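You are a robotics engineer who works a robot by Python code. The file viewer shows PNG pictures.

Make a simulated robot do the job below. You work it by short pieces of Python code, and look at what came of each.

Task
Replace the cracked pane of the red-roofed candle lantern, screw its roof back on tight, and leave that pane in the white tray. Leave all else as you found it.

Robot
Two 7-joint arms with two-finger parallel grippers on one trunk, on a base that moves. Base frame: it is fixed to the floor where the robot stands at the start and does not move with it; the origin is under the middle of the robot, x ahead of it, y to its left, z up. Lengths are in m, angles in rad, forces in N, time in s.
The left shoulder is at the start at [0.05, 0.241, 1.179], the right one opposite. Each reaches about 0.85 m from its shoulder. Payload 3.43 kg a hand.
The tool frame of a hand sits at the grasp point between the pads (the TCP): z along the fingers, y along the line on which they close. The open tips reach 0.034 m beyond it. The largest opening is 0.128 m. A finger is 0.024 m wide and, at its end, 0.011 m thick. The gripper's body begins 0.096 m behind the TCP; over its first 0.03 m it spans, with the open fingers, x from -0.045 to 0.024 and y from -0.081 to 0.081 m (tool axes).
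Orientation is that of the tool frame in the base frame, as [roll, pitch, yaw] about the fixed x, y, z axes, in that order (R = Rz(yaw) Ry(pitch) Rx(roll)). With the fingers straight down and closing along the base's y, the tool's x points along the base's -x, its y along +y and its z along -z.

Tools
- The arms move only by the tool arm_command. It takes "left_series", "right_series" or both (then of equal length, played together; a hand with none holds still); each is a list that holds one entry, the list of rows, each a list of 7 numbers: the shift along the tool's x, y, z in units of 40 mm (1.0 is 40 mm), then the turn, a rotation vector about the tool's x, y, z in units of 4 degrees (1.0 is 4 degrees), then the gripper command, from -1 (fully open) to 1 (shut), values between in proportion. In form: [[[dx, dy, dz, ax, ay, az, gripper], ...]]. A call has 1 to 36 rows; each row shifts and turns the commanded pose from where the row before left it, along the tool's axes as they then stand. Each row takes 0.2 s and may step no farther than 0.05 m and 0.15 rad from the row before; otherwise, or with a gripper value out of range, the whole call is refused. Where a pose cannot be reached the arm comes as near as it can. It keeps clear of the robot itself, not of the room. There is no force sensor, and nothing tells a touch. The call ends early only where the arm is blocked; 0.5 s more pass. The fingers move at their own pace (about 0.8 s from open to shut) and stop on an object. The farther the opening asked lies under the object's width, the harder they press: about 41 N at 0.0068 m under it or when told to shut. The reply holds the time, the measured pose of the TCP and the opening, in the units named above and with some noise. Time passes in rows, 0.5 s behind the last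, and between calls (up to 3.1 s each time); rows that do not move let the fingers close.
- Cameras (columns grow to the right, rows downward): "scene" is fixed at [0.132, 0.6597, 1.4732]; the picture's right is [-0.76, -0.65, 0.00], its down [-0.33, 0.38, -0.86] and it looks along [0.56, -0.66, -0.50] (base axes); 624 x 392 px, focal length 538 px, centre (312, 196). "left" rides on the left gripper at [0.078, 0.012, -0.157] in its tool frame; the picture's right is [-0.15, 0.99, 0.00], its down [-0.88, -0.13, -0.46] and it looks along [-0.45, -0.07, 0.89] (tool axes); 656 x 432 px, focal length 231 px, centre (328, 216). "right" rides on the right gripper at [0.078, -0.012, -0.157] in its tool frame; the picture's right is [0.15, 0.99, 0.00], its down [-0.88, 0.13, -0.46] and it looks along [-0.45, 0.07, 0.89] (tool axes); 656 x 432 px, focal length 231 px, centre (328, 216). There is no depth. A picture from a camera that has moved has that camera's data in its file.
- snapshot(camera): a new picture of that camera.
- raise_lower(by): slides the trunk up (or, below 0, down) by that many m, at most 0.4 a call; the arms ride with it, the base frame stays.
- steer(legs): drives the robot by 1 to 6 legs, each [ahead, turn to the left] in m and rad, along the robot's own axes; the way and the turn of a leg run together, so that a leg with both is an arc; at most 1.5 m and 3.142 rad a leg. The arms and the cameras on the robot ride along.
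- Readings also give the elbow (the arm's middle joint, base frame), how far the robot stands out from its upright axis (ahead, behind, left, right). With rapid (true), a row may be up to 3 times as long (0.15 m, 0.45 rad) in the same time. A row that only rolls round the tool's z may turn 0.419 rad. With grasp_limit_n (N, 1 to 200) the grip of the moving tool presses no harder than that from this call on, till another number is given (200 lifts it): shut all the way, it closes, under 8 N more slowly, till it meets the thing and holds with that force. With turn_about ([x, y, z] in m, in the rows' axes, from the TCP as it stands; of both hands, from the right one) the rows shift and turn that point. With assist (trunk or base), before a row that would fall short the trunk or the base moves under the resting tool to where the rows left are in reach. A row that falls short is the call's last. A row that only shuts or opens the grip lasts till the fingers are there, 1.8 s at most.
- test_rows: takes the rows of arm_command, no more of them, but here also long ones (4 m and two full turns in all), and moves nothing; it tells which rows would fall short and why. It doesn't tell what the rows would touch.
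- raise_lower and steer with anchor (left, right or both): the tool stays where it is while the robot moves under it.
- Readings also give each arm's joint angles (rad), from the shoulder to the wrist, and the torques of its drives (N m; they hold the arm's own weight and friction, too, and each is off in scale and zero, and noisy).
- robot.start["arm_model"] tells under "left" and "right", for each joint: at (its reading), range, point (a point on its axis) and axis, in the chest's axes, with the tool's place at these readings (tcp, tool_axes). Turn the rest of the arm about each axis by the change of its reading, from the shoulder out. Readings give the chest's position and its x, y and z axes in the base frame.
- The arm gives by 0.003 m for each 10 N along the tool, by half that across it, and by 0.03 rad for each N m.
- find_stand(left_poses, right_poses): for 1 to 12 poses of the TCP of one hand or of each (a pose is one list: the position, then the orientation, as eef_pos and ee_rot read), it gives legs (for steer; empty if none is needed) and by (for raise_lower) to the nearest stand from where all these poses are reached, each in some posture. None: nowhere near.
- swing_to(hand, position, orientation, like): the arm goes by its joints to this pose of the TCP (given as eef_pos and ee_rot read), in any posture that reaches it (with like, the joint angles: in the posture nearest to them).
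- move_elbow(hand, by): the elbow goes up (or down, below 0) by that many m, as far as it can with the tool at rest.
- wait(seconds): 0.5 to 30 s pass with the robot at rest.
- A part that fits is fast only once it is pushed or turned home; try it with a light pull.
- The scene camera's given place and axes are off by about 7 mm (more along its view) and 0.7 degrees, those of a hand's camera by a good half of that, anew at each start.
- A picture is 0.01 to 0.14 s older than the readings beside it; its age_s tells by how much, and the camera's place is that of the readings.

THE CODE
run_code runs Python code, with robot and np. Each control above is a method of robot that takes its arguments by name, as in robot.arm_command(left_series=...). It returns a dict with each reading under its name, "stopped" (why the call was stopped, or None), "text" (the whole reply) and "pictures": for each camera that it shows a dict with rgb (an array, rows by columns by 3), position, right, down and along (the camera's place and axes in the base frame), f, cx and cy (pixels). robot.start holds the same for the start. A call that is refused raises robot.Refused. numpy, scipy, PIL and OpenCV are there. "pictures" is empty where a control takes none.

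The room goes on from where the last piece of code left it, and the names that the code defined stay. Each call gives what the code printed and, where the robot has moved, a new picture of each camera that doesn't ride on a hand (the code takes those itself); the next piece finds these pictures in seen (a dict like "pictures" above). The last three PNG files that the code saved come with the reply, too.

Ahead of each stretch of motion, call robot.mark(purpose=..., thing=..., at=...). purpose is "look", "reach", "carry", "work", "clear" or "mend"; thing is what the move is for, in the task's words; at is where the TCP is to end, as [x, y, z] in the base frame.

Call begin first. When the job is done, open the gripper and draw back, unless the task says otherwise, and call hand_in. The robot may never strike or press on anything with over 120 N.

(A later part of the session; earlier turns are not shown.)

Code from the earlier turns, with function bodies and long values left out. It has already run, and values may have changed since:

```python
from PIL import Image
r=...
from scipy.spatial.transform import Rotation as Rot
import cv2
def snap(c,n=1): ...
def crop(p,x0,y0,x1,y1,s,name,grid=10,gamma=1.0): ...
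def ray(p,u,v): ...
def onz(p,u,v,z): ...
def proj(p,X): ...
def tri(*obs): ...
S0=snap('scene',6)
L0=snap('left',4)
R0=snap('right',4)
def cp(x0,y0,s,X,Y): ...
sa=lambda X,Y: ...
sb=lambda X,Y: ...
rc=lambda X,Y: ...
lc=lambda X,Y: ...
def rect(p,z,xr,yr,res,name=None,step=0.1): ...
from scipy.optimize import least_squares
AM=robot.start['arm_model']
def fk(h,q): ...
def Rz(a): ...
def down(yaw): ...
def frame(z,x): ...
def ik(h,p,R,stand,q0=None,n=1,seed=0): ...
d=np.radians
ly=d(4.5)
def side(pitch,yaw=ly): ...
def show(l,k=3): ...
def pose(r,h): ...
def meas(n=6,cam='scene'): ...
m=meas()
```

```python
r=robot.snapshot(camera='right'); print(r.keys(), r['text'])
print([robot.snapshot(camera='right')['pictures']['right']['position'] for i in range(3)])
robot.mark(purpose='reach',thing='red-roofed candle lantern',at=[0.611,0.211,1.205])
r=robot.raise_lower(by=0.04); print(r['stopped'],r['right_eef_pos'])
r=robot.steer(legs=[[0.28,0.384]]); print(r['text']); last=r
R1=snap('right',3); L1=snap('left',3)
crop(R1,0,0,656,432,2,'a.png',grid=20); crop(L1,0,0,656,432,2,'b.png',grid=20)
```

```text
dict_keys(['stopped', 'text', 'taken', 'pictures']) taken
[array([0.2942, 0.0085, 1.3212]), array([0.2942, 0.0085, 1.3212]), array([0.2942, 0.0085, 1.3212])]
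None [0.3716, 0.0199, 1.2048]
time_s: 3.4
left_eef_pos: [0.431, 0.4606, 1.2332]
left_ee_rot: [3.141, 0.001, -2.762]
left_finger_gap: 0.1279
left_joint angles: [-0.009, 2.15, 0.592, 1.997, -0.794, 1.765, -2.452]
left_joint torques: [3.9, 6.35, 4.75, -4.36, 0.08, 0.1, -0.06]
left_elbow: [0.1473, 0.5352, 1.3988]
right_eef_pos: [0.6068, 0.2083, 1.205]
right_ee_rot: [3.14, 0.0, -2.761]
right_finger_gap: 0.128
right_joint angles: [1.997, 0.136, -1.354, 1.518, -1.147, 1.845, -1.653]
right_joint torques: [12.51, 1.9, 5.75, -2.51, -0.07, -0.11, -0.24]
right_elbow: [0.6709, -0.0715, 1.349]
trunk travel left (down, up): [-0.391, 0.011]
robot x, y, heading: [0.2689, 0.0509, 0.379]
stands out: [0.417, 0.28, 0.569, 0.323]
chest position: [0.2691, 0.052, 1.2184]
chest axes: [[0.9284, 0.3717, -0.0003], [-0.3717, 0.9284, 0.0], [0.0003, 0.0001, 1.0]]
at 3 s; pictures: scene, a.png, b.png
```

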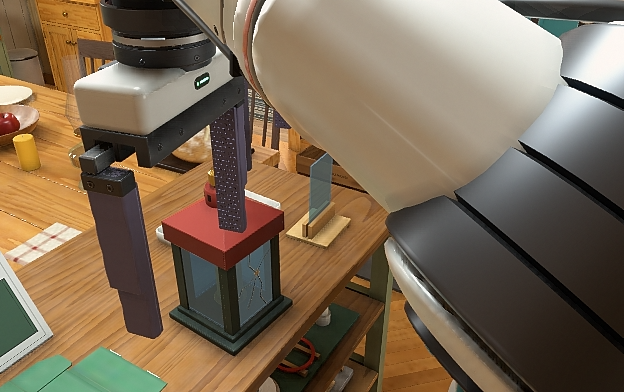

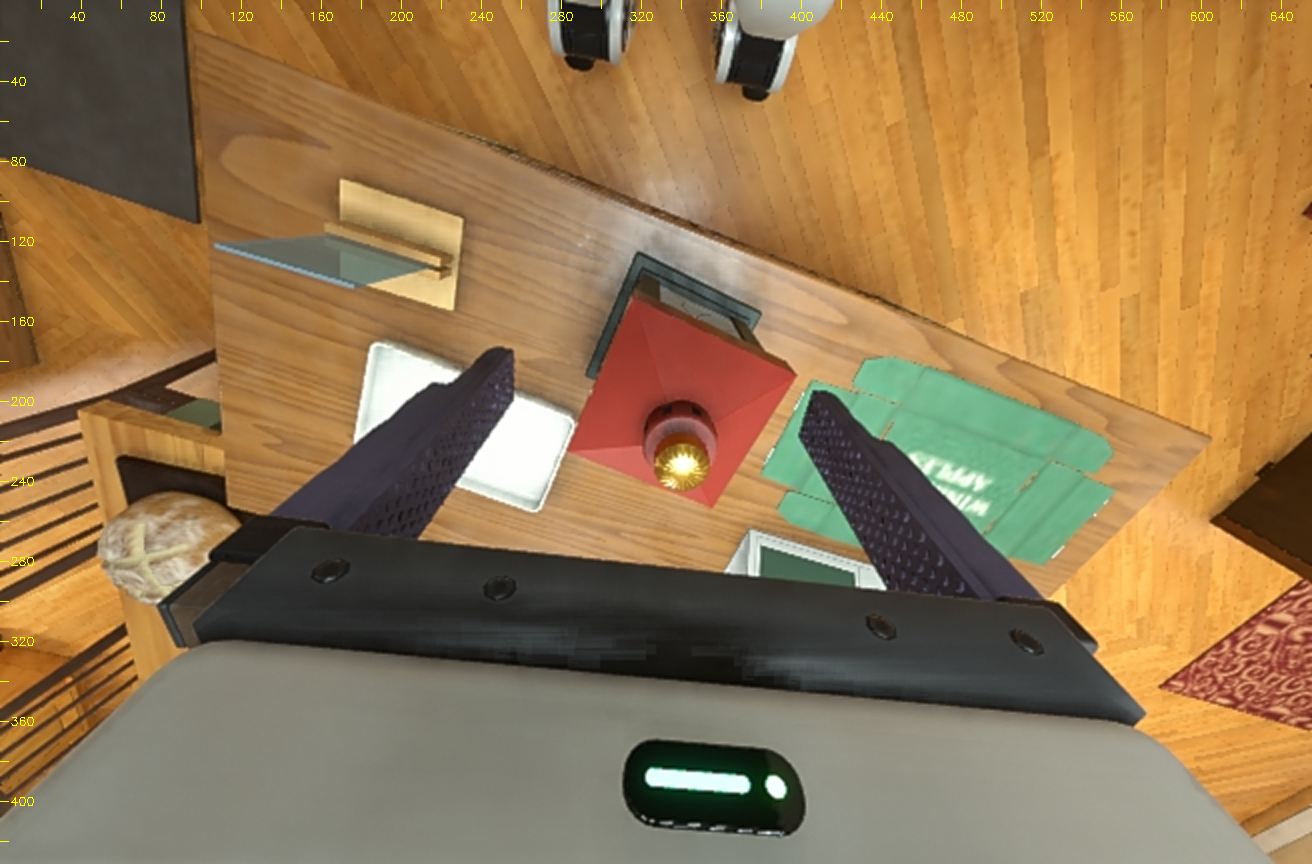

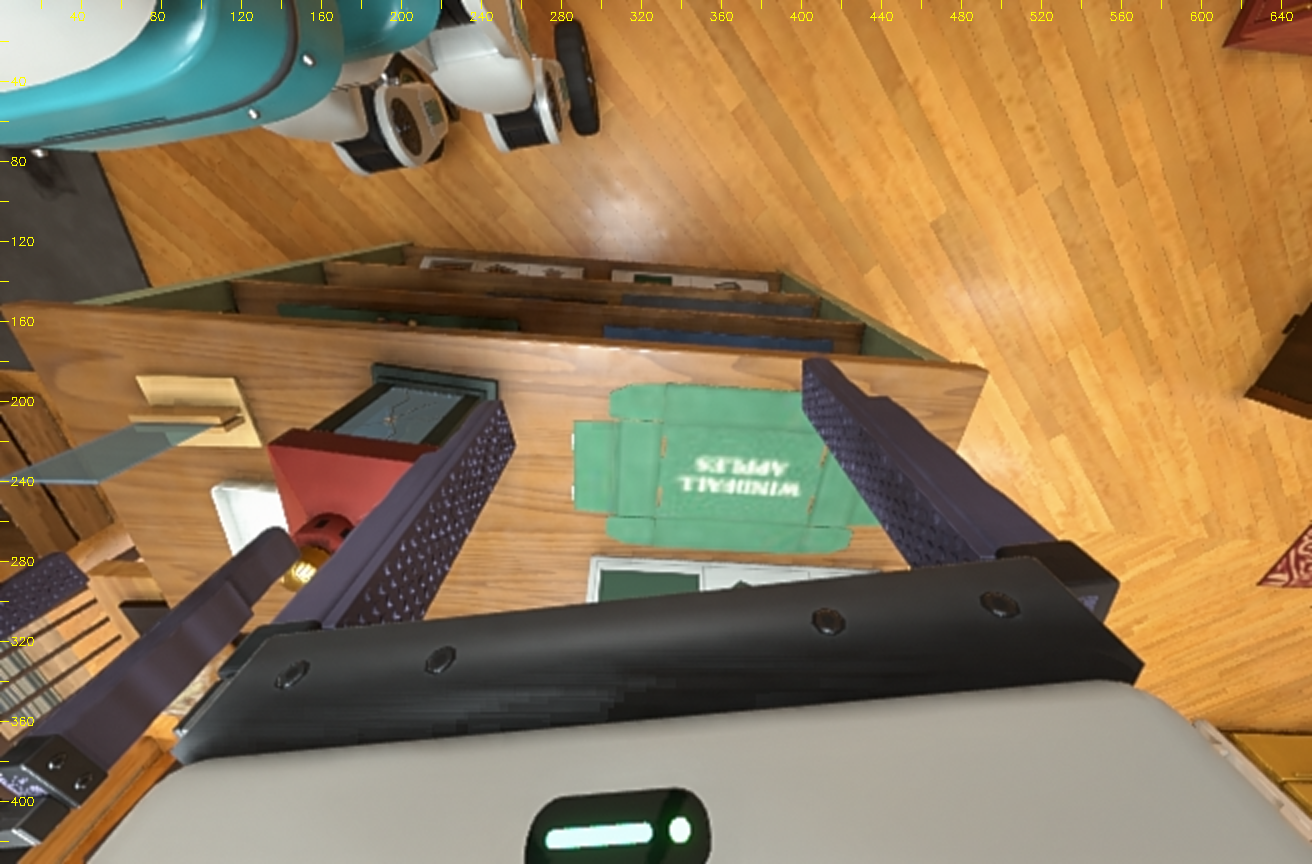

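```python
R1=snap('right',8); L1=snap('left',8)
crop(R1,275,115,410,262,8,'a.png',gamma=0.7)
crop(R1,95,80,300,265,6,'b.png',gamma=1.0)
crop(L1,0,170,260,300,5,'c.png',gamma=0.75)
```

```text
at 3 s; pictures: a.png, b.png, c.png
```

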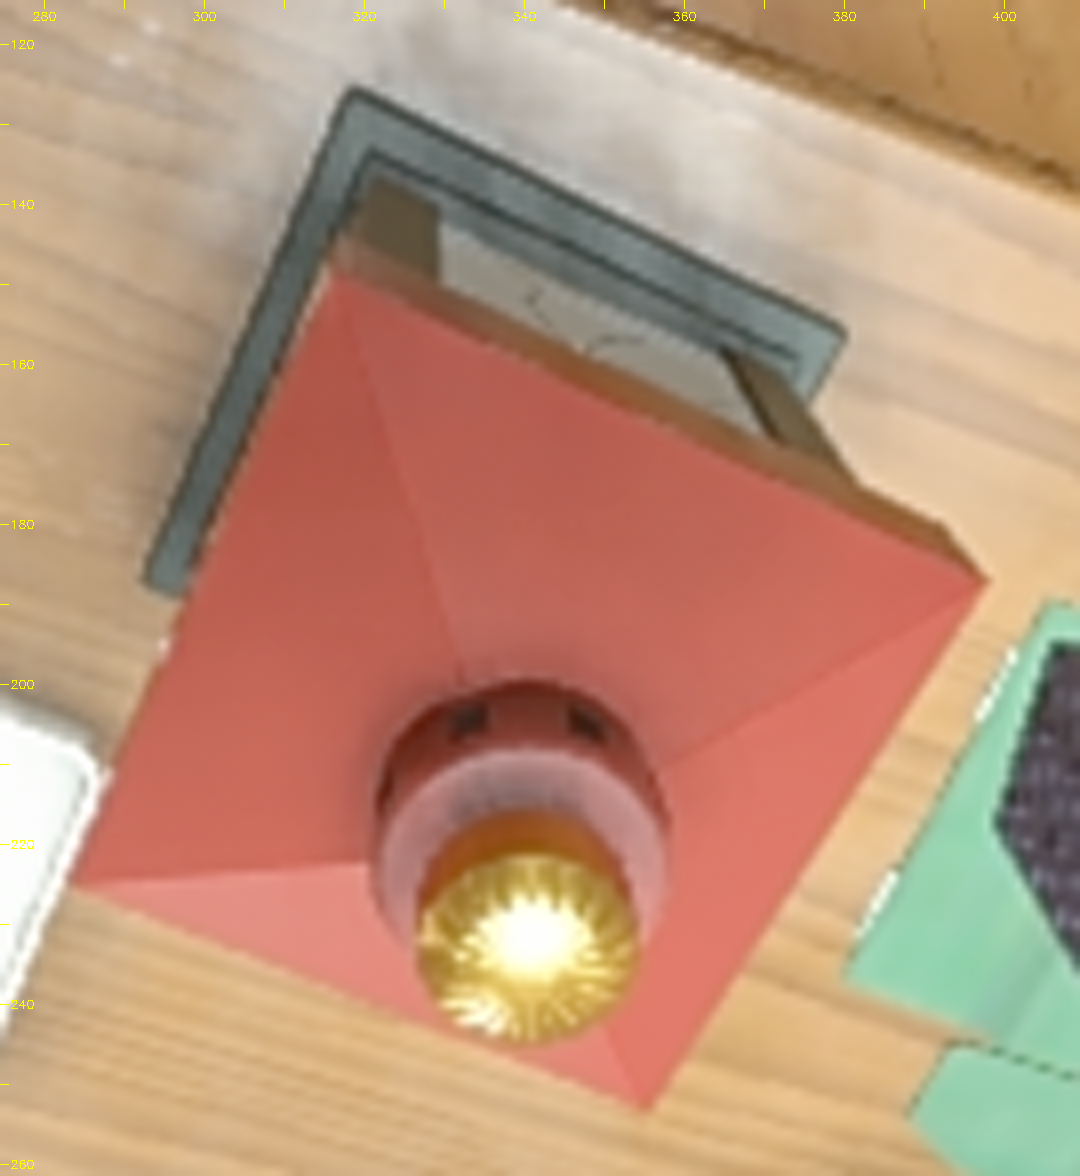

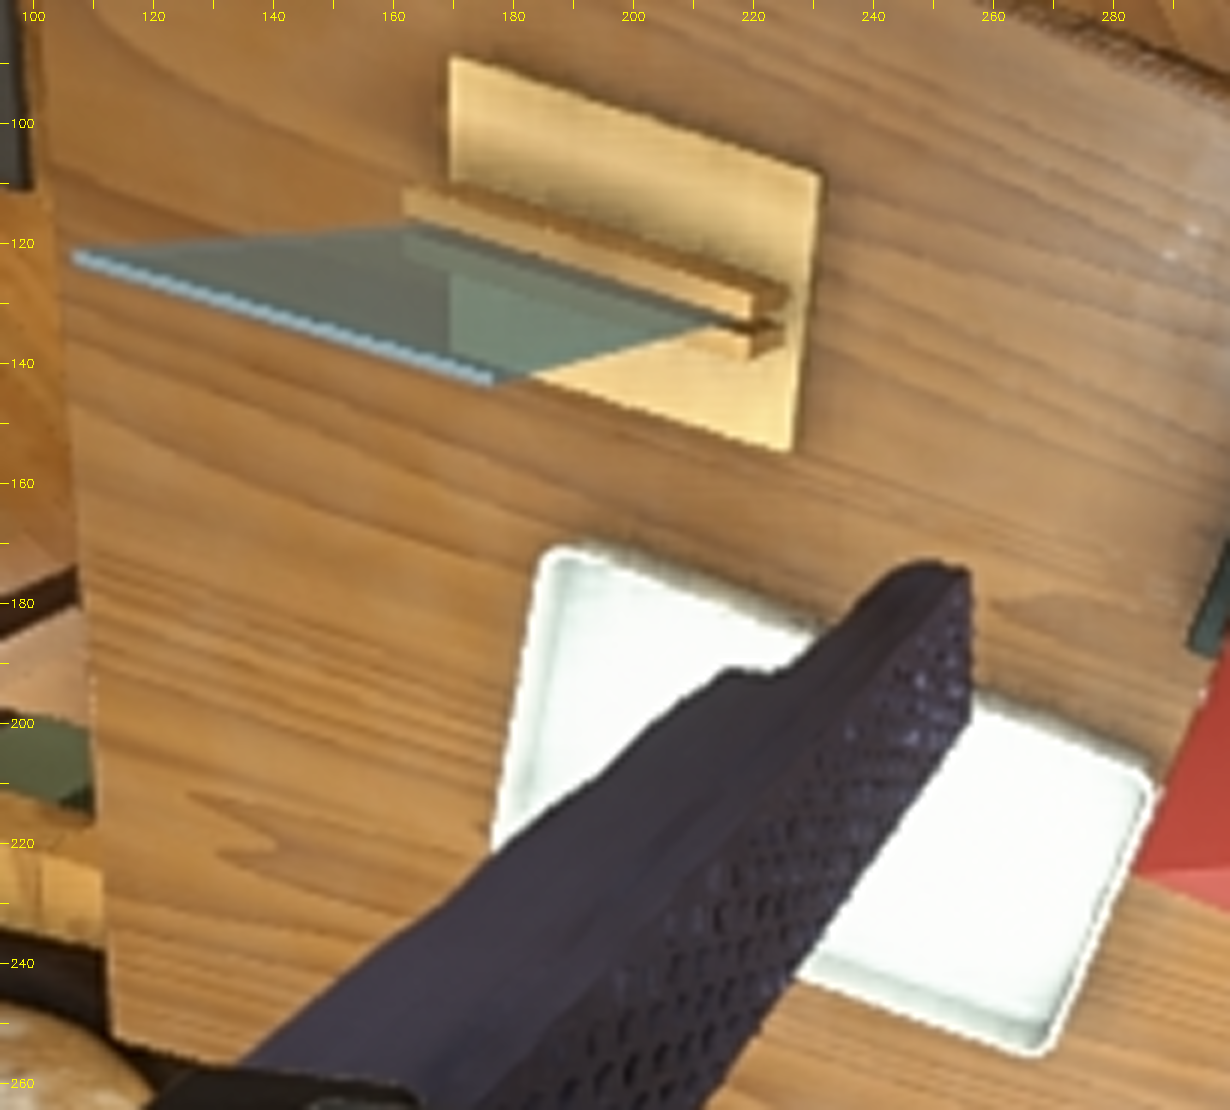

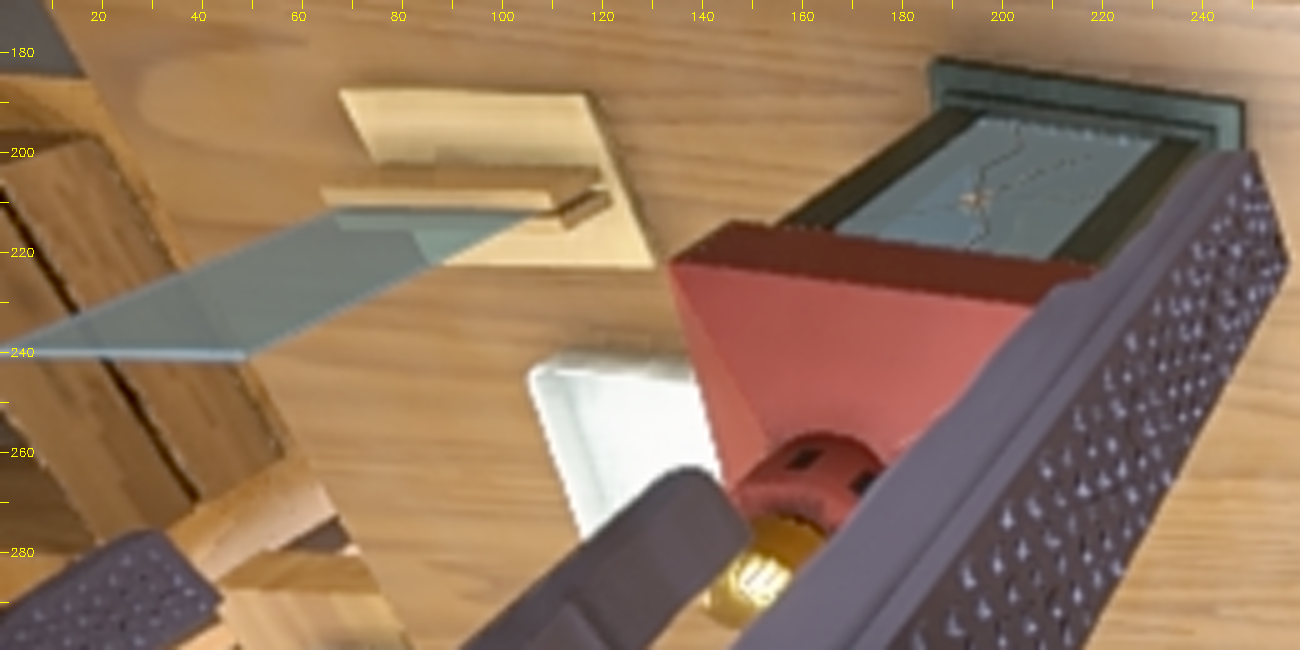

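```python
def multi(items,name,s=8,gamma=0.6):
    ims=[]
    for p,x0,y0,x1,y1 in items:
        crop(p,x0,y0,x1,y1,s,'/tmp/t.png',gamma=gamma); ims.append(np.array(Image.open('/tmp/t.png')))
    Image.fromarray(np.concatenate(ims,1)).save(name)
multi([(R1,205,160,285,240),(R1,380,180,460,260)],'a.png')
multi([(L1,205,180,285,260),(L1,380,165,460,245)],'b.png')
crop(S0,195,155,245,215,16,'c.png',gamma=0.9)
```

```text
at 3 s; pictures: t.png, b.png, c.png
```

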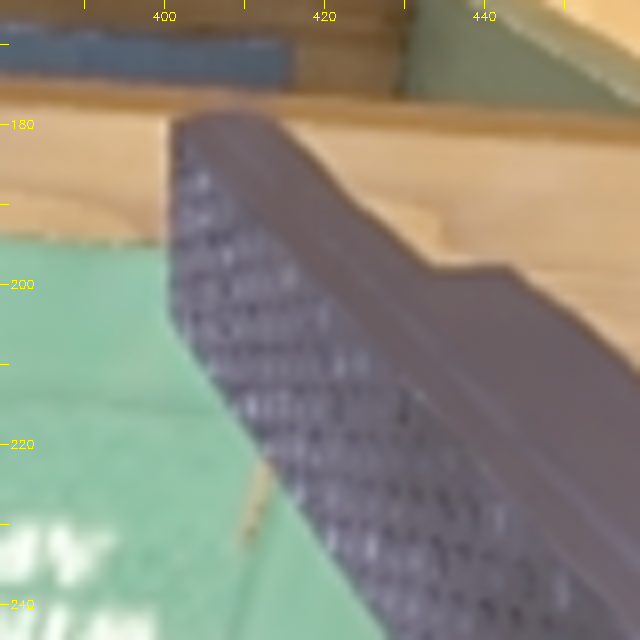

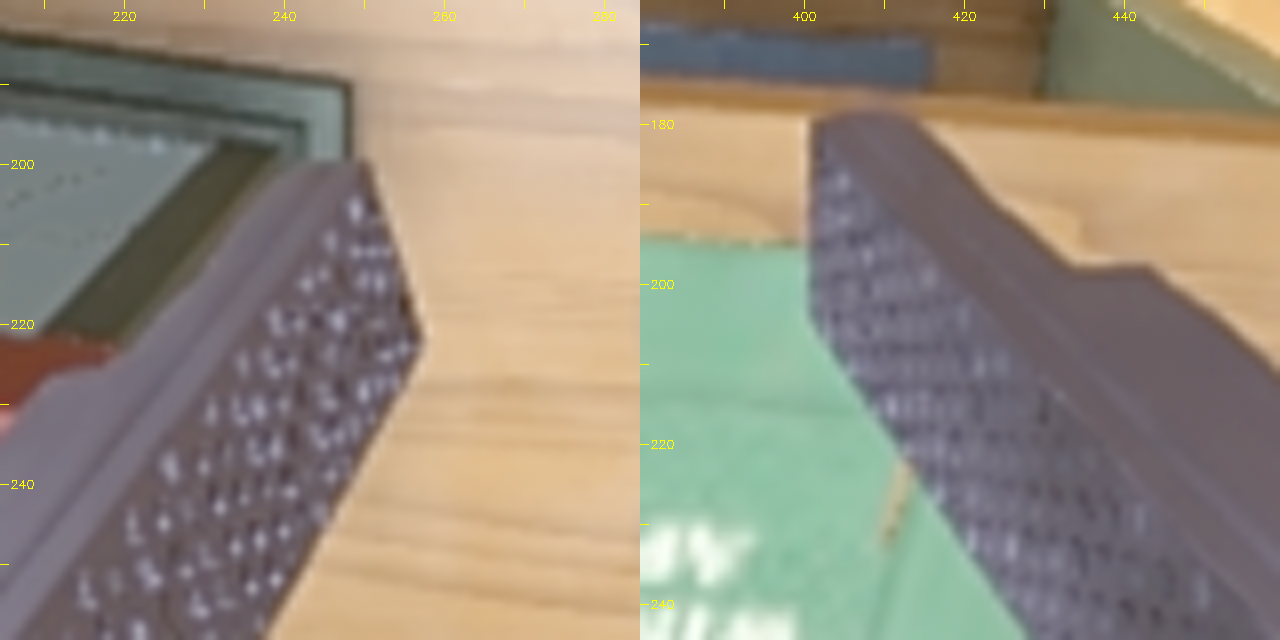

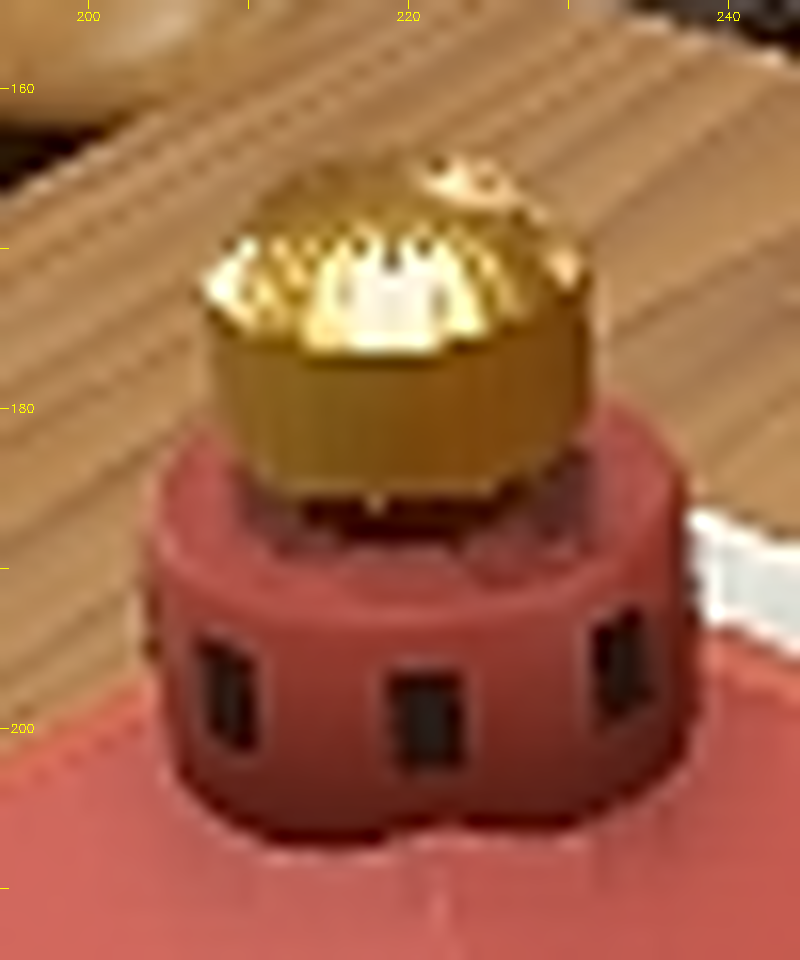

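```python
def cropa(p,x0,y0,x1,y1,s,grid=10,gamma=1.0,pts=None,lines=None):
    a=p['rgb'][y0:y1,x0:x1]
    a=(255*(a/255.)**gamma).astype(np.uint8)
    a=cv2.resize(a,None,fx=s,fy=s,interpolation=cv2.INTER_CUBIC)
    if grid:
        for x in range((x0//grid+1)*grid,x1,grid):
            X=int((x-x0+0.5)*s); cv2.line(a,(X,0),(X,8),(255,255,0),1)
            if x%(2*grid)==0: cv2.putText(a,str(x),(X-12,20),0,0.4,(255,255,0),1)
        for y in range((y0//grid+1)*grid,y1,grid):
            Y=int((y-y0+0.5)*s); cv2.line(a,(0,Y),(8,Y),(255,255,0),1)
            if y%(2*grid)==0: cv2.putText(a,str(y),(10,Y+4),0,0.4,(255,255,0),1)
    T=lambda uv:tuple(int(v) for v in np.round(((np.array(uv)-[x0,y0]+0.5)*s-0.5)*16))
    for l in (lines or []):
        uv=proj(fix(p),np.array(l))
        for i in range(len(uv)-1): cv2.line(a,T(uv[i]),T(uv[i+1]),(0,255,0),1,cv2.LINE_AA,4)
    for X in (pts or []):
        cv2.circle(a,T(proj(fix(p),X)),40,(0,255,255),1,cv2.LINE_AA,4)
    return a
def crop(p,x0,y0,x1,y1,s,name,**k): Image.fromarray(cropa(p,x0,y0,x1,y1,s,**k)).save(name)
def snap(c,n=6):
    ims=[]
    for i in range(n):
        p=robot.snapshot(camera=c)['pictures'][c]; ims.append(p['rgb'].astype(float))
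    p=dict(p); p['rgb']=np.clip(np.mean(ims,0),0,255).astype(np.uint8); p['cam']=c
    return p
S0['cam']='scene';L0['cam']=L1['cam']='left';R0['cam']=R1['cam']='right'
OFF={c:np.zeros(6) for c in ['scene','left','right']}
def fix(p,off=None):
    if p.get('fixed'): return p
    o=(OFF if off is None else off)[p['cam']]
    C=np.stack([p['right'],p['down'],p['along']],1)
    U,_,Vt=np.linalg.svd(C); C=U@Vt
    q=dict(p); q['position']=p['position']+C@o[:3]; C=C@Rot.from_rotvec(o[3:]).as_matrix()
    q['right'],q['down'],q['along']=C.T; q['fixed']=True
    return q
# cameras in the tool frame
def toolcam(p,h,pos,R):
    q=dict(p); q['position']=R.T@(p['position']-pos)
    for k in ['right','down','along']: q[k]=R.T@p[k]
    return q
TC={}
for h,sg,p in [('left',1,L0),('right',-1,R0)]:
    q=toolcam(p,h,*pose(robot.start,h)); print(h,q['position'],q['right'],q['down'],q['along'])
    TC[h]=dict(cam=h,position=np.array([0.0779,sg*0.0115,-0.1565]),right=np.array([-sg*0.146,0.9893,0]),down=np.array([-0.8808,-sg*0.130,-0.4553]),along=np.array([-0.4503,-sg*0.0665,0.8904]),f=231.3,cx=328.,cy=216.)
    q=toolcam(L1 if h=='left' else R1,h,*pose(last,h)); print(h,q['position'],q['right'],q['down'],q['along'])
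def mk(p,x0,y0,s): return lambda X,Y:(p,)+cp(x0,y0,s,X,Y)
r1a=mk(R1,275,115,8); r1b=mk(R1,95,80,6); l1=mk(L1,0,170,5); sn=mk(S0,195,155,16)
# parameters: name->(value, prior sd)
PAR=dict(lx=(.651,1),ly=(.249,1),lyaw=(d(4.5),1),bh=(.0675,1),bz=(.892,1),rh=(.061,1),rz=(1.06,1),sz=(1.037,1),ph=(.055,1),pz=(.903,1),nz=(1.125,1),cz=(1.105,1),
         tx=(.012,.001),tz=(.034,.0007),rx=(0,.0005),ry=(0,.0005),ryaw=(0,.01))
def LP(P,x,y,z): return Rz(P['lyaw'])@[x,y,0]+[P['lx'],P['ly'],z]
def RP(P,x,y,z): return Rz(P['lyaw']+P['ryaw'])@[x,y,0]+[P['lx']+P['rx'],P['ly']+P['ry'],z]
OBS=[]
def ob(fn,*os,w=1.0):
    for o in os: OBS.append((fn,o,w))
def free(n,*os,w=1.0):
    X=tri(*[(fix(o[0]),o[1],o[2]) for o in os])[0]
    for i,a in enumerate('xyz'): PAR[n+'_'+a]=(X[i],1)
    ob(lambda P,n=n:np.array([P[n+'_x'],P[n+'_y'],P[n+'_z']]),*os,w=w)
B=lambda sx,sy:(lambda P:LP(P,sx*P['bh'],sy*P['bh'],P['bz']))
RF=lambda sx,sy:(lambda P:RP(P,sx*P['rh'],sy*P['rh'],P['rz']))
SK=lambda sx,sy:(lambda P:RP(P,sx*P['rh'],sy*P['rh'],P['sz']))
PO=lambda sx,sy:(lambda P:LP(P,sx*P['ph'],sy*P['ph'],P['pz']))
ob(B(-1,-1),sa(886,906),rc(795,139),lc(606,210),r1a(349,90),l1(928,68),w=.7)
ob(B(-1,1),sa(535,1213),lc(980,142),r1a(849,335),l1(1245,110),w=.7)
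ob(B(1,1),sa(143,983),w=.7); ob(B(1,-1),r1a(140,581),w=.7)
ob(RF(-1,-1),sa(834,372),r1a(335,274),l1(668,263))
ob(RF(-1,1),sa(478,612),r1a(990,581)); ob(RF(1,1),sa(99,428),r1a(650,1113)); ob(RF(1,-1),r1a(68,886))
ob(SK(-1,-1),sa(833,476),l1(730,222),r1a(340,238),w=.7); ob(SK(-1,1),sa(487,727),r1a(944,526)); ob(SK(1,1),sa(115,530))
ob(PO(-1,1),sa(527,1112),lc(952,204),w=.7); ob(PO(-1,-1),sa(814,874),rc(838,198),lc(646,258),r1a(375,180),w=.7); ob(PO(1,1),sa(212,932),w=.7)
ob(lambda P:LP(P,0,0,P['nz']),sn(398,258),r1a(529,948),w=.7)
ob(lambda P:LP(P,0,0,P['cz']),sn(420,492),w=.7)
free('crack',sa(670,738),rc(1033,350),lc(765,403),l1(974,201))
free('s1',sb(455,890),rc(385,207),lc(244,360),r1b(822,177),l1(586,95))
free('s2',sb(650,672),rc(109,223),r1b(449,57),l1(339,90))
free('s3',sb(125,793),r1b(793,452),l1(656,267))
free('g1',sb(323,255),r1b(495,381),l1(246,356))
free('g2',sb(504,102),r1b(72,256))
TP=lambda sx,sy,g=0.064:(lambda P:np.array([sx*P['tx'],sy*g,P['tz']]))
ob(TP(1,-1),(TC['right'],256.3,174.5),(TC['left'],250.5,199.5)); ob(TP(-1,-1),(TC['right'],256.5,199.2),(TC['left'],257.6,222.2))
ob(TP(1,1),(TC['right'],405.5,194.7),(TC['left'],400.7,179.5)); ob(TP(-1,1),(TC['right'],398.9,217.6),(TC['left'],400.5,203.9))
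def solve(verbose=True):
    global OFF,PV
    names=list(PAR); x0=np.r_[[PAR[n][0] for n in names],np.zeros(18)]
    sd=np.r_[[PAR[n][1] for n in names],[.005,.005,.008,.01,.01,.01],[.003,.003,.004,.006,.006,.006],[.003,.003,.004,.006,.006,.006]]
    def un(x): return dict(zip(names,x)),dict(scene=x[-18:-12],left=x[-12:-6],right=x[-6:])
    def f(x):
        P,off=un(x); cache={}; res=[]
        for fn,(p,u,v),w in OBS:
            if id(p) not in cache: cache[id(p)]=fix(p,off)
            res.append((proj(cache[id(p)],fn(P))-[u,v])*w/0.4)
        return np.r_[np.ravel(res),(x-x0)/sd]
    s=least_squares(f,x0,x_scale=np.minimum(sd,0.01),loss='soft_l1',f_scale=2)
    PV,OFF=un(s.x); cov=np.linalg.inv(s.jac.T@s.jac); e=np.sqrt(np.diag(cov))
    if verbose:
        print(' '.join('%s=%.4f(%.1f)'%(n,PV[n],e[i]*1000) for i,n in enumerate(names))); print(OFF)
        rr=s.fun[:2*len(OBS)].reshape(-1,2)*0.4
        print('rms',np.sqrt((rr**2).mean()))
        for i,o in enumerate(OBS):
            if np.abs(rr[i]).max()>0.9: print('  big',i,o[1][0]['cam'],np.round(o[1][1:],1),rr[i])
solve()
```

```text
left [ 0.0779  0.0126 -0.1565] [-0.1432  0.9897  0.0007] [-0.8814 -0.1272 -0.4549] [-0.45   -0.0659  0.8905]
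left [ 0.0782  0.0131 -0.1563] [-0.1453  0.9894 -0.0013] [-0.8813 -0.1299 -0.4544] [-0.4497 -0.065   0.8908]
right [ 0.0771 -0.0115 -0.1564] [ 0.1479  0.989  -0.0005] [-0.8812  0.1315 -0.454 ] [-0.4489  0.0676  0.891 ]
right [ 0.0766 -0.0116 -0.1561] [0.1451 0.9894 0.0018] [-0.8807  0.13   -0.4555] [-0.4509  0.0645  0.8903]
lx=0.6569(0.6) ly=0.2504(0.5) lyaw=0.0833(3.9) bh=0.0694(0.3) bz=0.8832(1.4) rh=0.0618(0.2) rz=1.0552(1.1) sz=1.0249(1.2) ph=0.0556(0.4) pz=0.8976(1.4) nz=1.1285(1.3) cz=1.1060(1.4) tx=0.0112(0.1) tz=0.0337(0.7) rx=0.0001(0.4) ry=0.0001(0.3) ryaw=-0.0027(4.1) crack_x=0.6051(0.9) crack_y=0.2390(0.8) crack_z=0.9724(1.3) s1_x=0.6476(1.1) s1_y=0.0219(1.1) s1_z=0.8826(1.6) s2_x=0.6717(1.2) s2_y=-0.0864(1.5) s2_z=0.8818(1.8) s3_x=0.7350(1.5) s3_y=0.0408(1.4) s3_z=0.8816(2.2) g1_x=0.6908(1.1) g1_y=0.0185(1.1) g1_z=1.0350(1.6) g2_x=0.7081(1.5) g2_y=-0.0655(1.9) g2_z=1.0371(2.3)
{'scene': array([-0.0063,  0.001 , -0.0032, -0.0036,  0.002 , -0.0075]), 'left': array([ 0.0005, -0.0045,  0.0051, -0.002 ,  0.0066, -0.0067]), 'right': array([-0.002 , -0.0001,  0.0039, -0.0005, -0.0024,  0.0079])}
rms 0.21122929239961225
at 3 s; pictures: none, as the robot has not moved
```

```python
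def stand(r): 
    c=r['chest position']; return (c[0],c[1],r['robot x, y, heading'][2],c[2])
def wfk(h,q,st):
    p,R,pts=fk(h,q); T=lambda v:Rz(st[2])@v+[st[0],st[1],st[3]]
    return T(p),Rz(st[2])@R,[T(v) for v in pts]
ST=stand(last)
Rh=side(d(3),PV['lyaw']); pre=LP(PV,0,0.135,0.994); hold=LP(PV,0,0.058,0.99)
o=ik('left',pre,Rh,ST,q0=[.93,.8,-1.18,1.32,-.45,1.36,-1.75])[0]; print(o); qpre=o[2]
print(ik('left',hold,Rh,ST,q0=qpre)[0])
q0=np.array(last['left_joint angles'])
for t in np.linspace(0,1,11):
    p,R,pts=wfk('left',q0+(qpre-q0)*t,ST); print(round(t,1),p,'z',R[:,2],'elbow',pts[3],'wrist',pts[5])
def rows_for(p0,R0,poses,grip):
    rows=[]; p,R=np.array(p0),R0
    if np.isscalar(grip): grip=[grip]*len(poses)
    for (p1,R1),g in zip(poses,grip):
        rows.append([float(v) for v in np.r_[R.T@(p1-p)/0.04,Rot.from_matrix(R.T@R1).as_rotvec()/d(4),g]]); p,R=np.array(p1),R1
    return rows
def line(p0,R0,p1,R1,n,ease=True):
    rv=Rot.from_matrix(R0.T@R1).as_rotvec(); out=[]
    for i in range(1,n+1):
        t=i/n; s=(0.5*t+0.5*(3*t*t-2*t**3)) if ease else t
        out.append((np.array(p0)+(np.array(p1)-p0)*s,R0@Rot.from_rotvec(rv*s).as_matrix()))
    return out
pl,Rl=pose(last,'left')
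print(robot.test_rows(left_series=[rows_for(pl,Rl,line(pl,Rl,pre,Rh,18),-1)])['text'])
```

```text
(np.float64(0.0), np.float64(0.37), array([ 1.02,  0.74, -1.27,  0.98, -0.36,  1.63, -1.86]), array([0.35, 0.55, 1.1 ]))
(np.float64(0.0), np.float64(0.6), array([ 0.92,  0.72, -1.18,  1.22, -0.45,  1.41, -1.78]), array([0.34, 0.55, 1.08]))
0.0 [0.4315 0.4614 1.2326] z [-0.0008  0.0007 -1.    ] elbow [0.1495 0.5366 1.3972] wrist [0.4316 0.4612 1.4686]
0.1 [0.4313 0.4874 1.225 ] z [ 0.0771 -0.2245 -0.9714] elbow [0.1286 0.5541 1.3582] wrist [0.4132 0.5403 1.4543]
0.2 [0.4351 0.5101 1.2096] z [ 0.1635 -0.4299 -0.8879] elbow [0.1176 0.5689 1.3153] wrist [0.3965 0.6115 1.4192]
0.3 [0.4447 0.5271 1.187 ] z [ 0.2392 -0.6035 -0.7607] elbow [0.1173 0.5806 1.271 ] wrist [0.3882 0.6695 1.3666]
0.4 [0.4612 0.536  1.1587] z [ 0.2907 -0.7394 -0.6072] elbow [0.1278 0.589  1.2276] wrist [0.3926 0.7105 1.3021]
0.5 [0.485  0.5349 1.1271] z [ 0.3122 -0.838  -0.4476] elbow [0.1486 0.5937 1.1877] wrist [0.4114 0.7327 1.2327]
0.6 [0.5151 0.5226 1.0947] z [ 0.3042 -0.9041 -0.2999] elbow [0.1783 0.5944 1.1533] wrist [0.4433 0.736  1.1655]
0.7 [0.5491 0.499  1.064 ] z [ 0.2714 -0.9457 -0.1787] elbow [0.2153 0.5909 1.126 ] wrist [0.4851 0.7222 1.1062]
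0.8 [0.5842 0.4657 1.0367] z [ 0.2196 -0.9711 -0.0934] elbow [0.2576 0.5829 1.1073] wrist [0.5324 0.6949 1.0588]
0.9 [0.6174 0.4253 1.0133] z [ 0.1545 -0.9867 -0.0497] elbow [0.3027 0.5703 1.0975] wrist [0.581  0.6582 1.0251]
1.0 [0.6467 0.382  0.9938] z [ 0.0809 -0.9955 -0.0501] elbow [0.3484 0.553  1.0968] wrist [0.6276 0.6169 1.0056]
left hand would fall short: row 14, 15, 16, 17, 18 (row 14: joint 1, 2 at its end (1 is at the shoulder); short by 0.013 m and 0.07 rad; another posture of the arm reaches the last pose; with assist the robot looks for a place from which the rows are in reach)
at 3 s; pictures: scene
```

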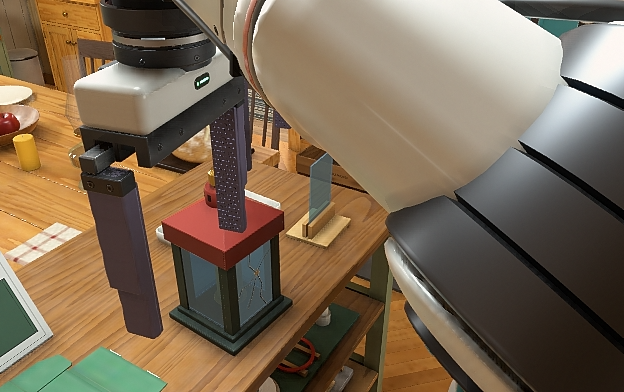

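```python
def eul(R): return [float(v) for v in Rot.from_matrix(R).as_euler('xyz')]
def fl(v): return [float(x) for x in v]
def rep(r,hs=('left','right')):
    global last
    last=r
    print('t',r['time_s'],'stopped',r['stopped'],'chest z',r['chest position'][2])
    for h in hs: print(' ',h,r[h+'_eef_pos'],r[h+'_ee_rot'],'gap',r[h+'_finger_gap'],'\n    q',r[h+'_joint angles'],'tau',r[h+'_joint torques'])
robot.mark(purpose='reach',thing='red-roofed candle lantern',at=fl(hold))
r=robot.swing_to(hand='left',position=fl(pre),orientation=eul(Rh),like=fl(qpre)); rep(r)
print(pre,eul(Rh))
L2=snap('left'); 
def box(h,z0,z1,F=LP):
    c=[(-1,-1),(-1,1),(1,1),(1,-1),(-1,-1)]
    return [[F(PV,a*h,b*h,z) for a,b in c] for z in (z0,z1)]+[[F(PV,a*h,b*h,z0),F(PV,a*h,b*h,z1)] for a,b in c[:4]]
crop(L2,200,0,460,300,4,'a.png',gamma=0.75,lines=box(PV['rh'],PV['sz'],PV['rz'])+box(PV['ph'],PV['pz'],PV['pz']))
```

```text
t 7.0 stopped None chest z 1.2188
  left [0.6459, 0.3837, 0.9933] [-3.122, -1.518, -1.511] gap 0.1279 
    q [0.995, 0.731, -1.213, 0.969, -0.4, 1.646, -1.85] tau [10.02, 2.48, 5.8, 2.86, 1.24, 0.43, -0.06]
  right [0.6067, 0.2084, 1.2052] [3.14, 0.0, -2.761] gap 0.128 
    q [1.997, 0.136, -1.354, 1.52, -1.147, 1.845, -1.653] tau [12.37, 2.0, 5.58, -2.48, -0.15, -0.14, -0.11]
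[0.6457 0.3849 0.994 ] [-3.141592653589791, -1.5184364492350668, -1.487453461610277]
at 7 s; pictures: scene, a.png
```

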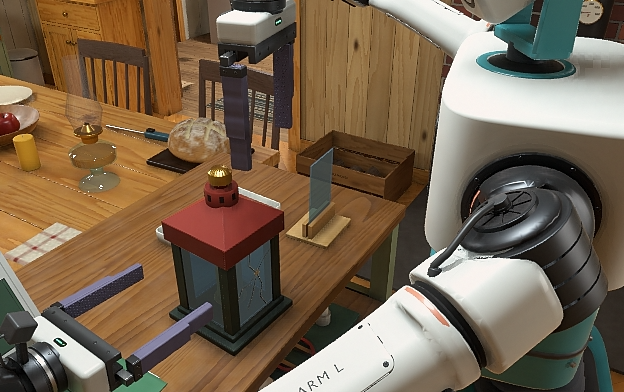

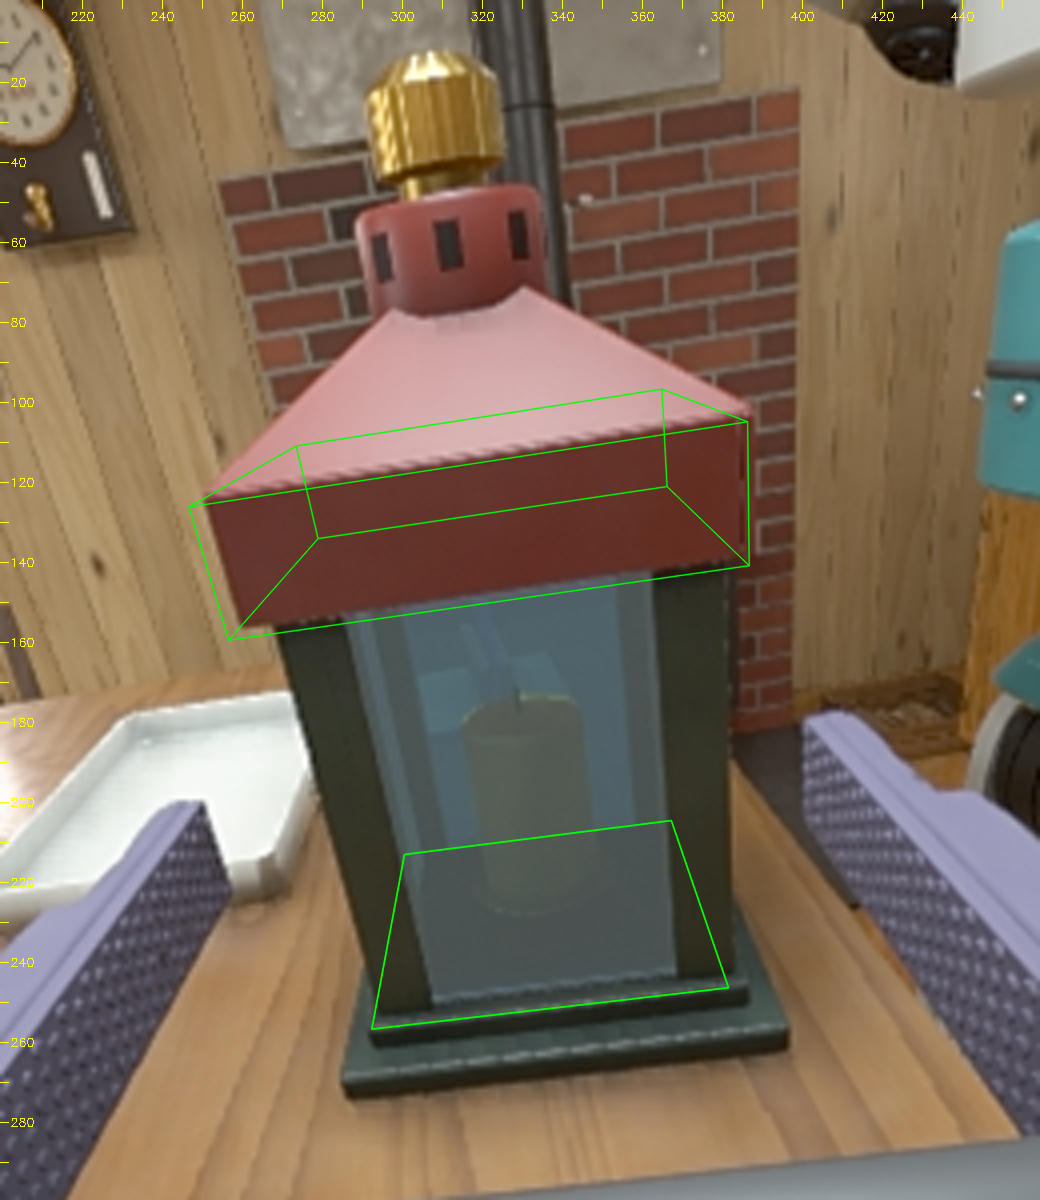

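```python
S2=snap('scene')
crop(L2,240,5,400,170,7,'a.png',gamma=0.7)
crop(L2,270,200,410,285,8,'b.png',gamma=0.55)
Image.fromarray(np.concatenate([cropa(S2,120,250,230,340,8,gamma=0.8),cropa(S2,215,95,305,185,8,gamma=0.7)],1)).save('c.png')
```

```text
at 7 s; pictures: a.png, b.png, c.png
```

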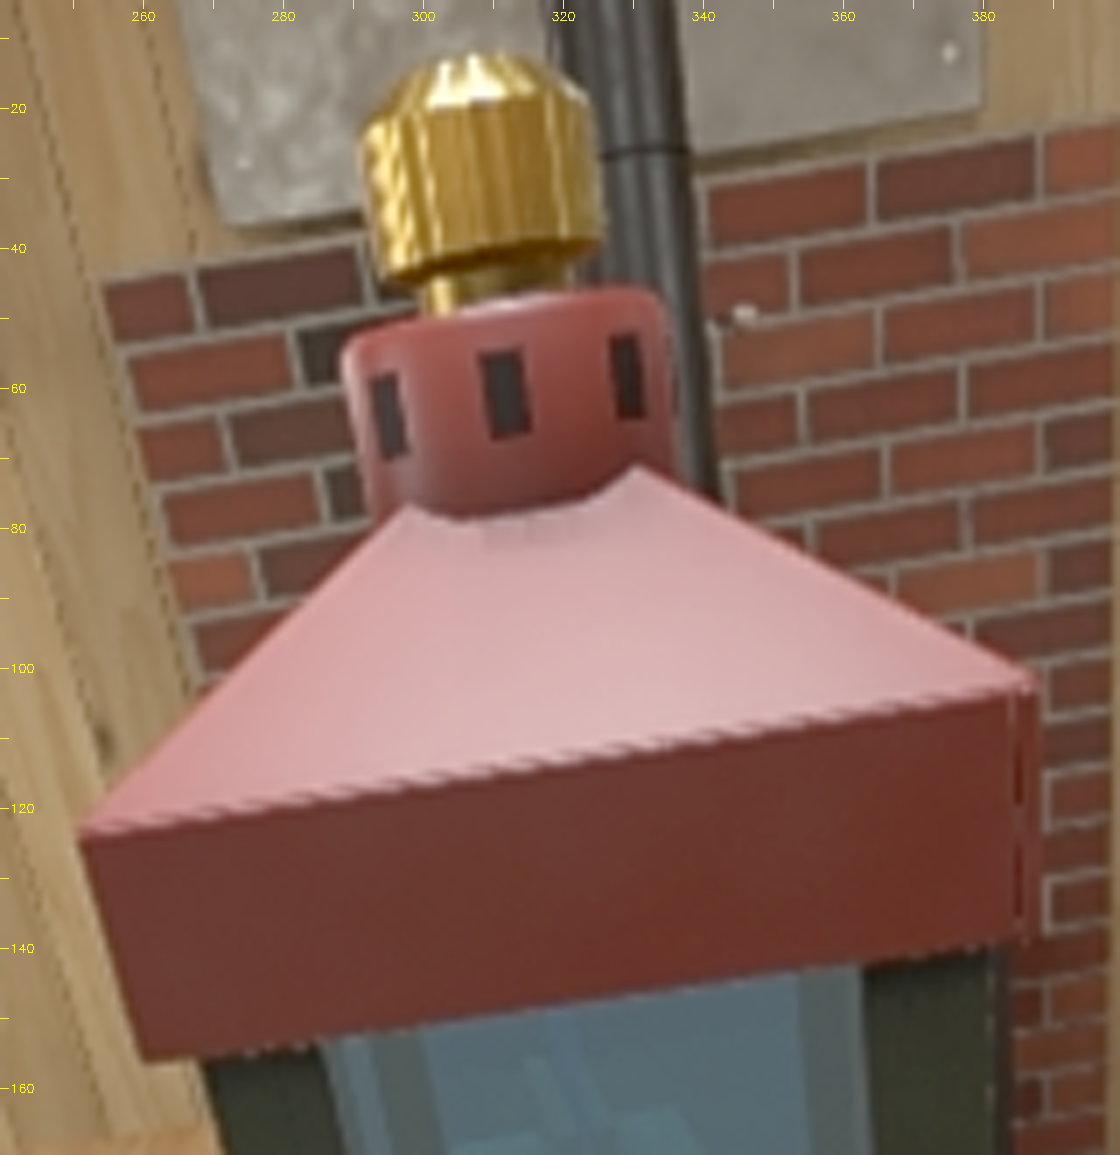

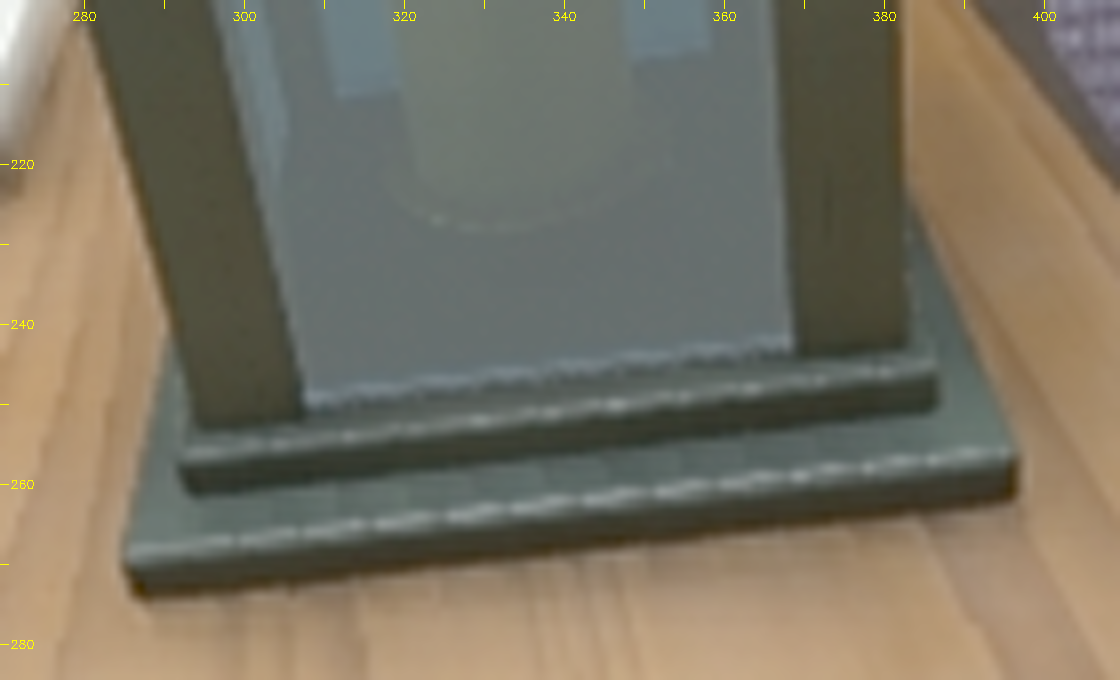

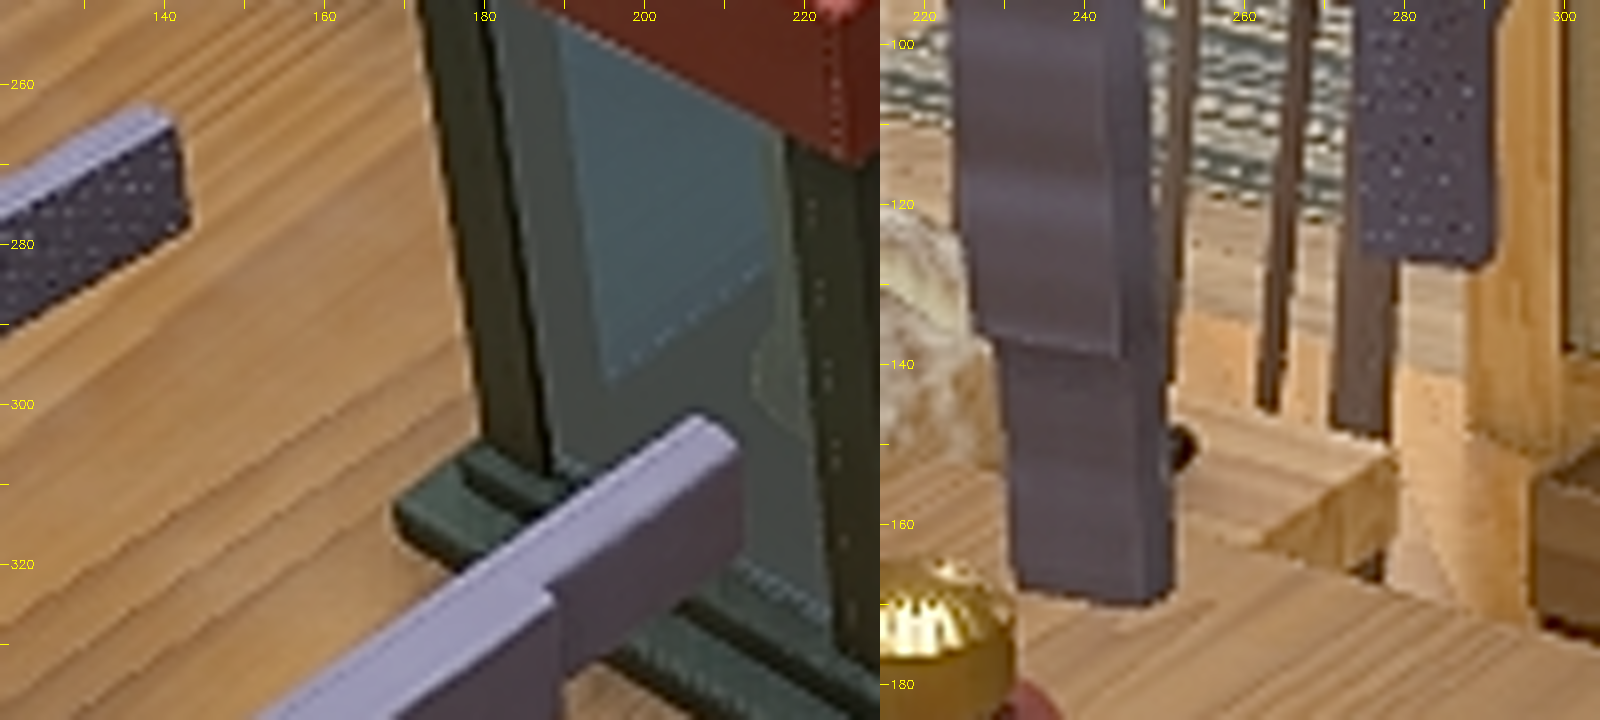

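```python
def orth(C):
    U,_,Vt=np.linalg.svd(C); return U@Vt
def tcp(p):
    t=TC[p['cam']]
    Ct=orth(np.stack([t['right'],t['down'],t['along']],1)); Cw=orth(np.stack([p['right'],p['down'],p['along']],1))
    R=Cw@Ct.T; return p['position']-R@t['position'],R
def now(h): return tcp(snap(h,1))
R2=snap('right')
for h,p in [('left',L2),('right',R2)]:
    a,b=tcp(p); c,e=pose(last,h); print(h,a,a-c,Rot.from_matrix(b@e.T).as_rotvec())
l2a=mk(L2,240,5,7); l2b=mk(L2,270,200,8); s2a=mk(S2,120,250,8); s2b=mk(S2,215-110,95,8)
ob(RF(1,1),l2a(77,832)); ob(RF(-1,1),l2a(1040,684)); ob(SK(1,1),l2a(142,1064)); ob(SK(-1,1),l2a(1040,939),w=.6)
ob(PO(1,1),l2b(194,432)); ob(PO(-1,1),l2b(908,347))
ob(B(1,1),l2b(121,553),w=.6); ob(B(-1,1),l2b(1019,450),w=.6)
ob(lambda P:LP(P,0,0,P['nz']),l2a(477,122),w=.6)
ob(lambda P:LP(P,0,0,P['cz']),l2a(499,316),w=.6)
def WT(p,sx,sy,g=0.064):
    a,R=tcp(p); return lambda P:a+R@TP(sx,sy,g)(P)
ob(WT(L2,1,-1),s2a(176,122),w=.7); ob(WT(L2,-1,-1),s2a(191,228),w=.7); ob(WT(L2,1,1),s2a(697,412),w=.7)
ob(WT(R2,-1,-1),s2b(1360,255),w=.5); 
solve()
```

```text
left [0.6457 0.3852 0.9924] [-0.0002  0.0015 -0.0009] [-0.0007 -0.0001  0.0035]
right [0.6082 0.2085 1.2049] [ 0.0015  0.0001 -0.0003] [-0.0014 -0.0014 -0.0007]
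lx=0.6548(0.3) ly=0.2499(0.5) lyaw=0.0819(3.6) bh=0.0688(0.3) bz=0.8879(0.7) rh=0.0612(0.2) rz=1.0576(0.3) sz=1.0273(0.3) ph=0.0554(0.2) pz=0.9015(0.5) nz=1.1308(0.5) cz=1.1089(0.6) tx=0.0113(0.1) tz=0.0334(0.5) rx=0.0002(0.3) ry=0.0002(0.3) ryaw=0.0009(3.8) crack_x=0.6037(0.8) crack_y=0.2387(0.7) crack_z=0.9750(0.9) s1_x=0.6460(0.9) s1_y=0.0226(1.0) s1_z=0.8856(1.3) s2_x=0.6699(1.1) s2_y=-0.0847(1.4) s2_z=0.8851(1.6) s3_x=0.7325(1.4) s3_y=0.0421(1.4) s3_z=0.8857(1.8) g1_x=0.6890(1.0) g1_y=0.0197(1.1) g1_z=1.0379(1.3) g2_x=0.7063(1.5) g2_y=-0.0636(1.9) g2_z=1.0399(2.0)
{'scene': array([-0.0051, -0.0002,  0.0004, -0.0031,  0.0016, -0.0083]), 'left': array([ 0.0003, -0.0045,  0.0037, -0.0031,  0.0062, -0.0062]), 'right': array([-0.0024,  0.0002,  0.003 ,  0.0009, -0.    ,  0.0082])}
rms 0.32863074411790183
  big 70 left [284.6 268.6] [-0.0592  0.9381]
  big 71 left [396.9 255.8] [0.0445 1.108 ]
at 7 s; pictures: none, as the robot has not moved
```

```python
def G(gap): return float(np.clip(1-2*gap/0.128,-1,1))
def sm(t): return 0.5*t+0.5*(3*t*t-2*t**3)
def rollpath(p0,R0,p1,yaw_total,n,R1=None):
    # turn about the world's vertical by yaw_total while going straight
    out=[]
    corr=np.zeros(3) if R1 is None else Rot.from_matrix((Rz(yaw_total)@R0).T@R1).as_rotvec()
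    for i in range(1,n+1):
        s=sm(i/n); out.append((np.array(p0)+(np.array(p1)-p0)*s,Rz(yaw_total*s)@R0@Rot.from_rotvec(corr*s).as_matrix()))
    return out
def pureroll(rows):
    for r in rows: r[3]=0.0; r[4]=0.0
    return rows
ST=stand(last)
pl,Rl=tcp(L2); pr,Rr=tcp(R2)
Rh=side(d(3),PV['lyaw']); hold=LP(PV,0,0.058,0.99)
nutxy=np.array([PV['lx'],PV['ly']])
yaw0=np.arctan2(-Rr[1,0],-Rr[0,0]); print('yaw now',np.degrees(yaw0))
print(ik('right',[*nutxy,1.146],down(yaw0),ST,q0=last['right_joint angles'])[0])
turn=d(-255); n=14
rr=pureroll(rows_for(pr,Rr,rollpath(pr,Rr,[*nutxy,1.185],turn,n),G(0.06)))
lr=rows_for(pl,Rl,line(pl,Rl,hold,Rh,n),-1)
print(np.abs(np.array(rr)).max(0)); print(robot.test_rows(left_series=[lr],right_series=[rr])['text'])
robot.mark(purpose='reach',thing='lantern and its roof nut',at=fl([*nutxy,1.146]))
r=robot.arm_command(left_series=[lr],right_series=[rr]); rep(r)
L3=snap('left');R3=snap('right')
print(tcp(L3),hold,tcp(R3))
crop(L3,150,0,520,330,3,'a.png',gamma=0.7,lines=box(PV['rh'],PV['sz'],PV['rz'])+box(PV['ph'],PV['pz'],PV['sz']))
crop(R3,240,90,420,270,6,'b.png',gamma=0.8,lines=box(PV['rh'],PV['rz'],PV['rz']),pts=[[*nutxy,PV['nz']]])
```

```text
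yaw now 21.763917677775282
(np.float64(0.0), np.float64(0.42), array([ 2.08,  0.06, -1.72,  1.35, -1.05,  1.58, -1.89]), array([ 0.66, -0.05,  1.37]))
[0.1332 0.132  0.0441 0.     0.     5.6687 0.0625]
every row is in reach
Traceback (most recent call last):
  File "code17", line 25, in <module>
    r=robot.arm_command(left_series=[lr],right_series=[rr]); rep(r)
Refused: row 1 steps farther than a row can; nothing moved
at 7 s; pictures: scene
```

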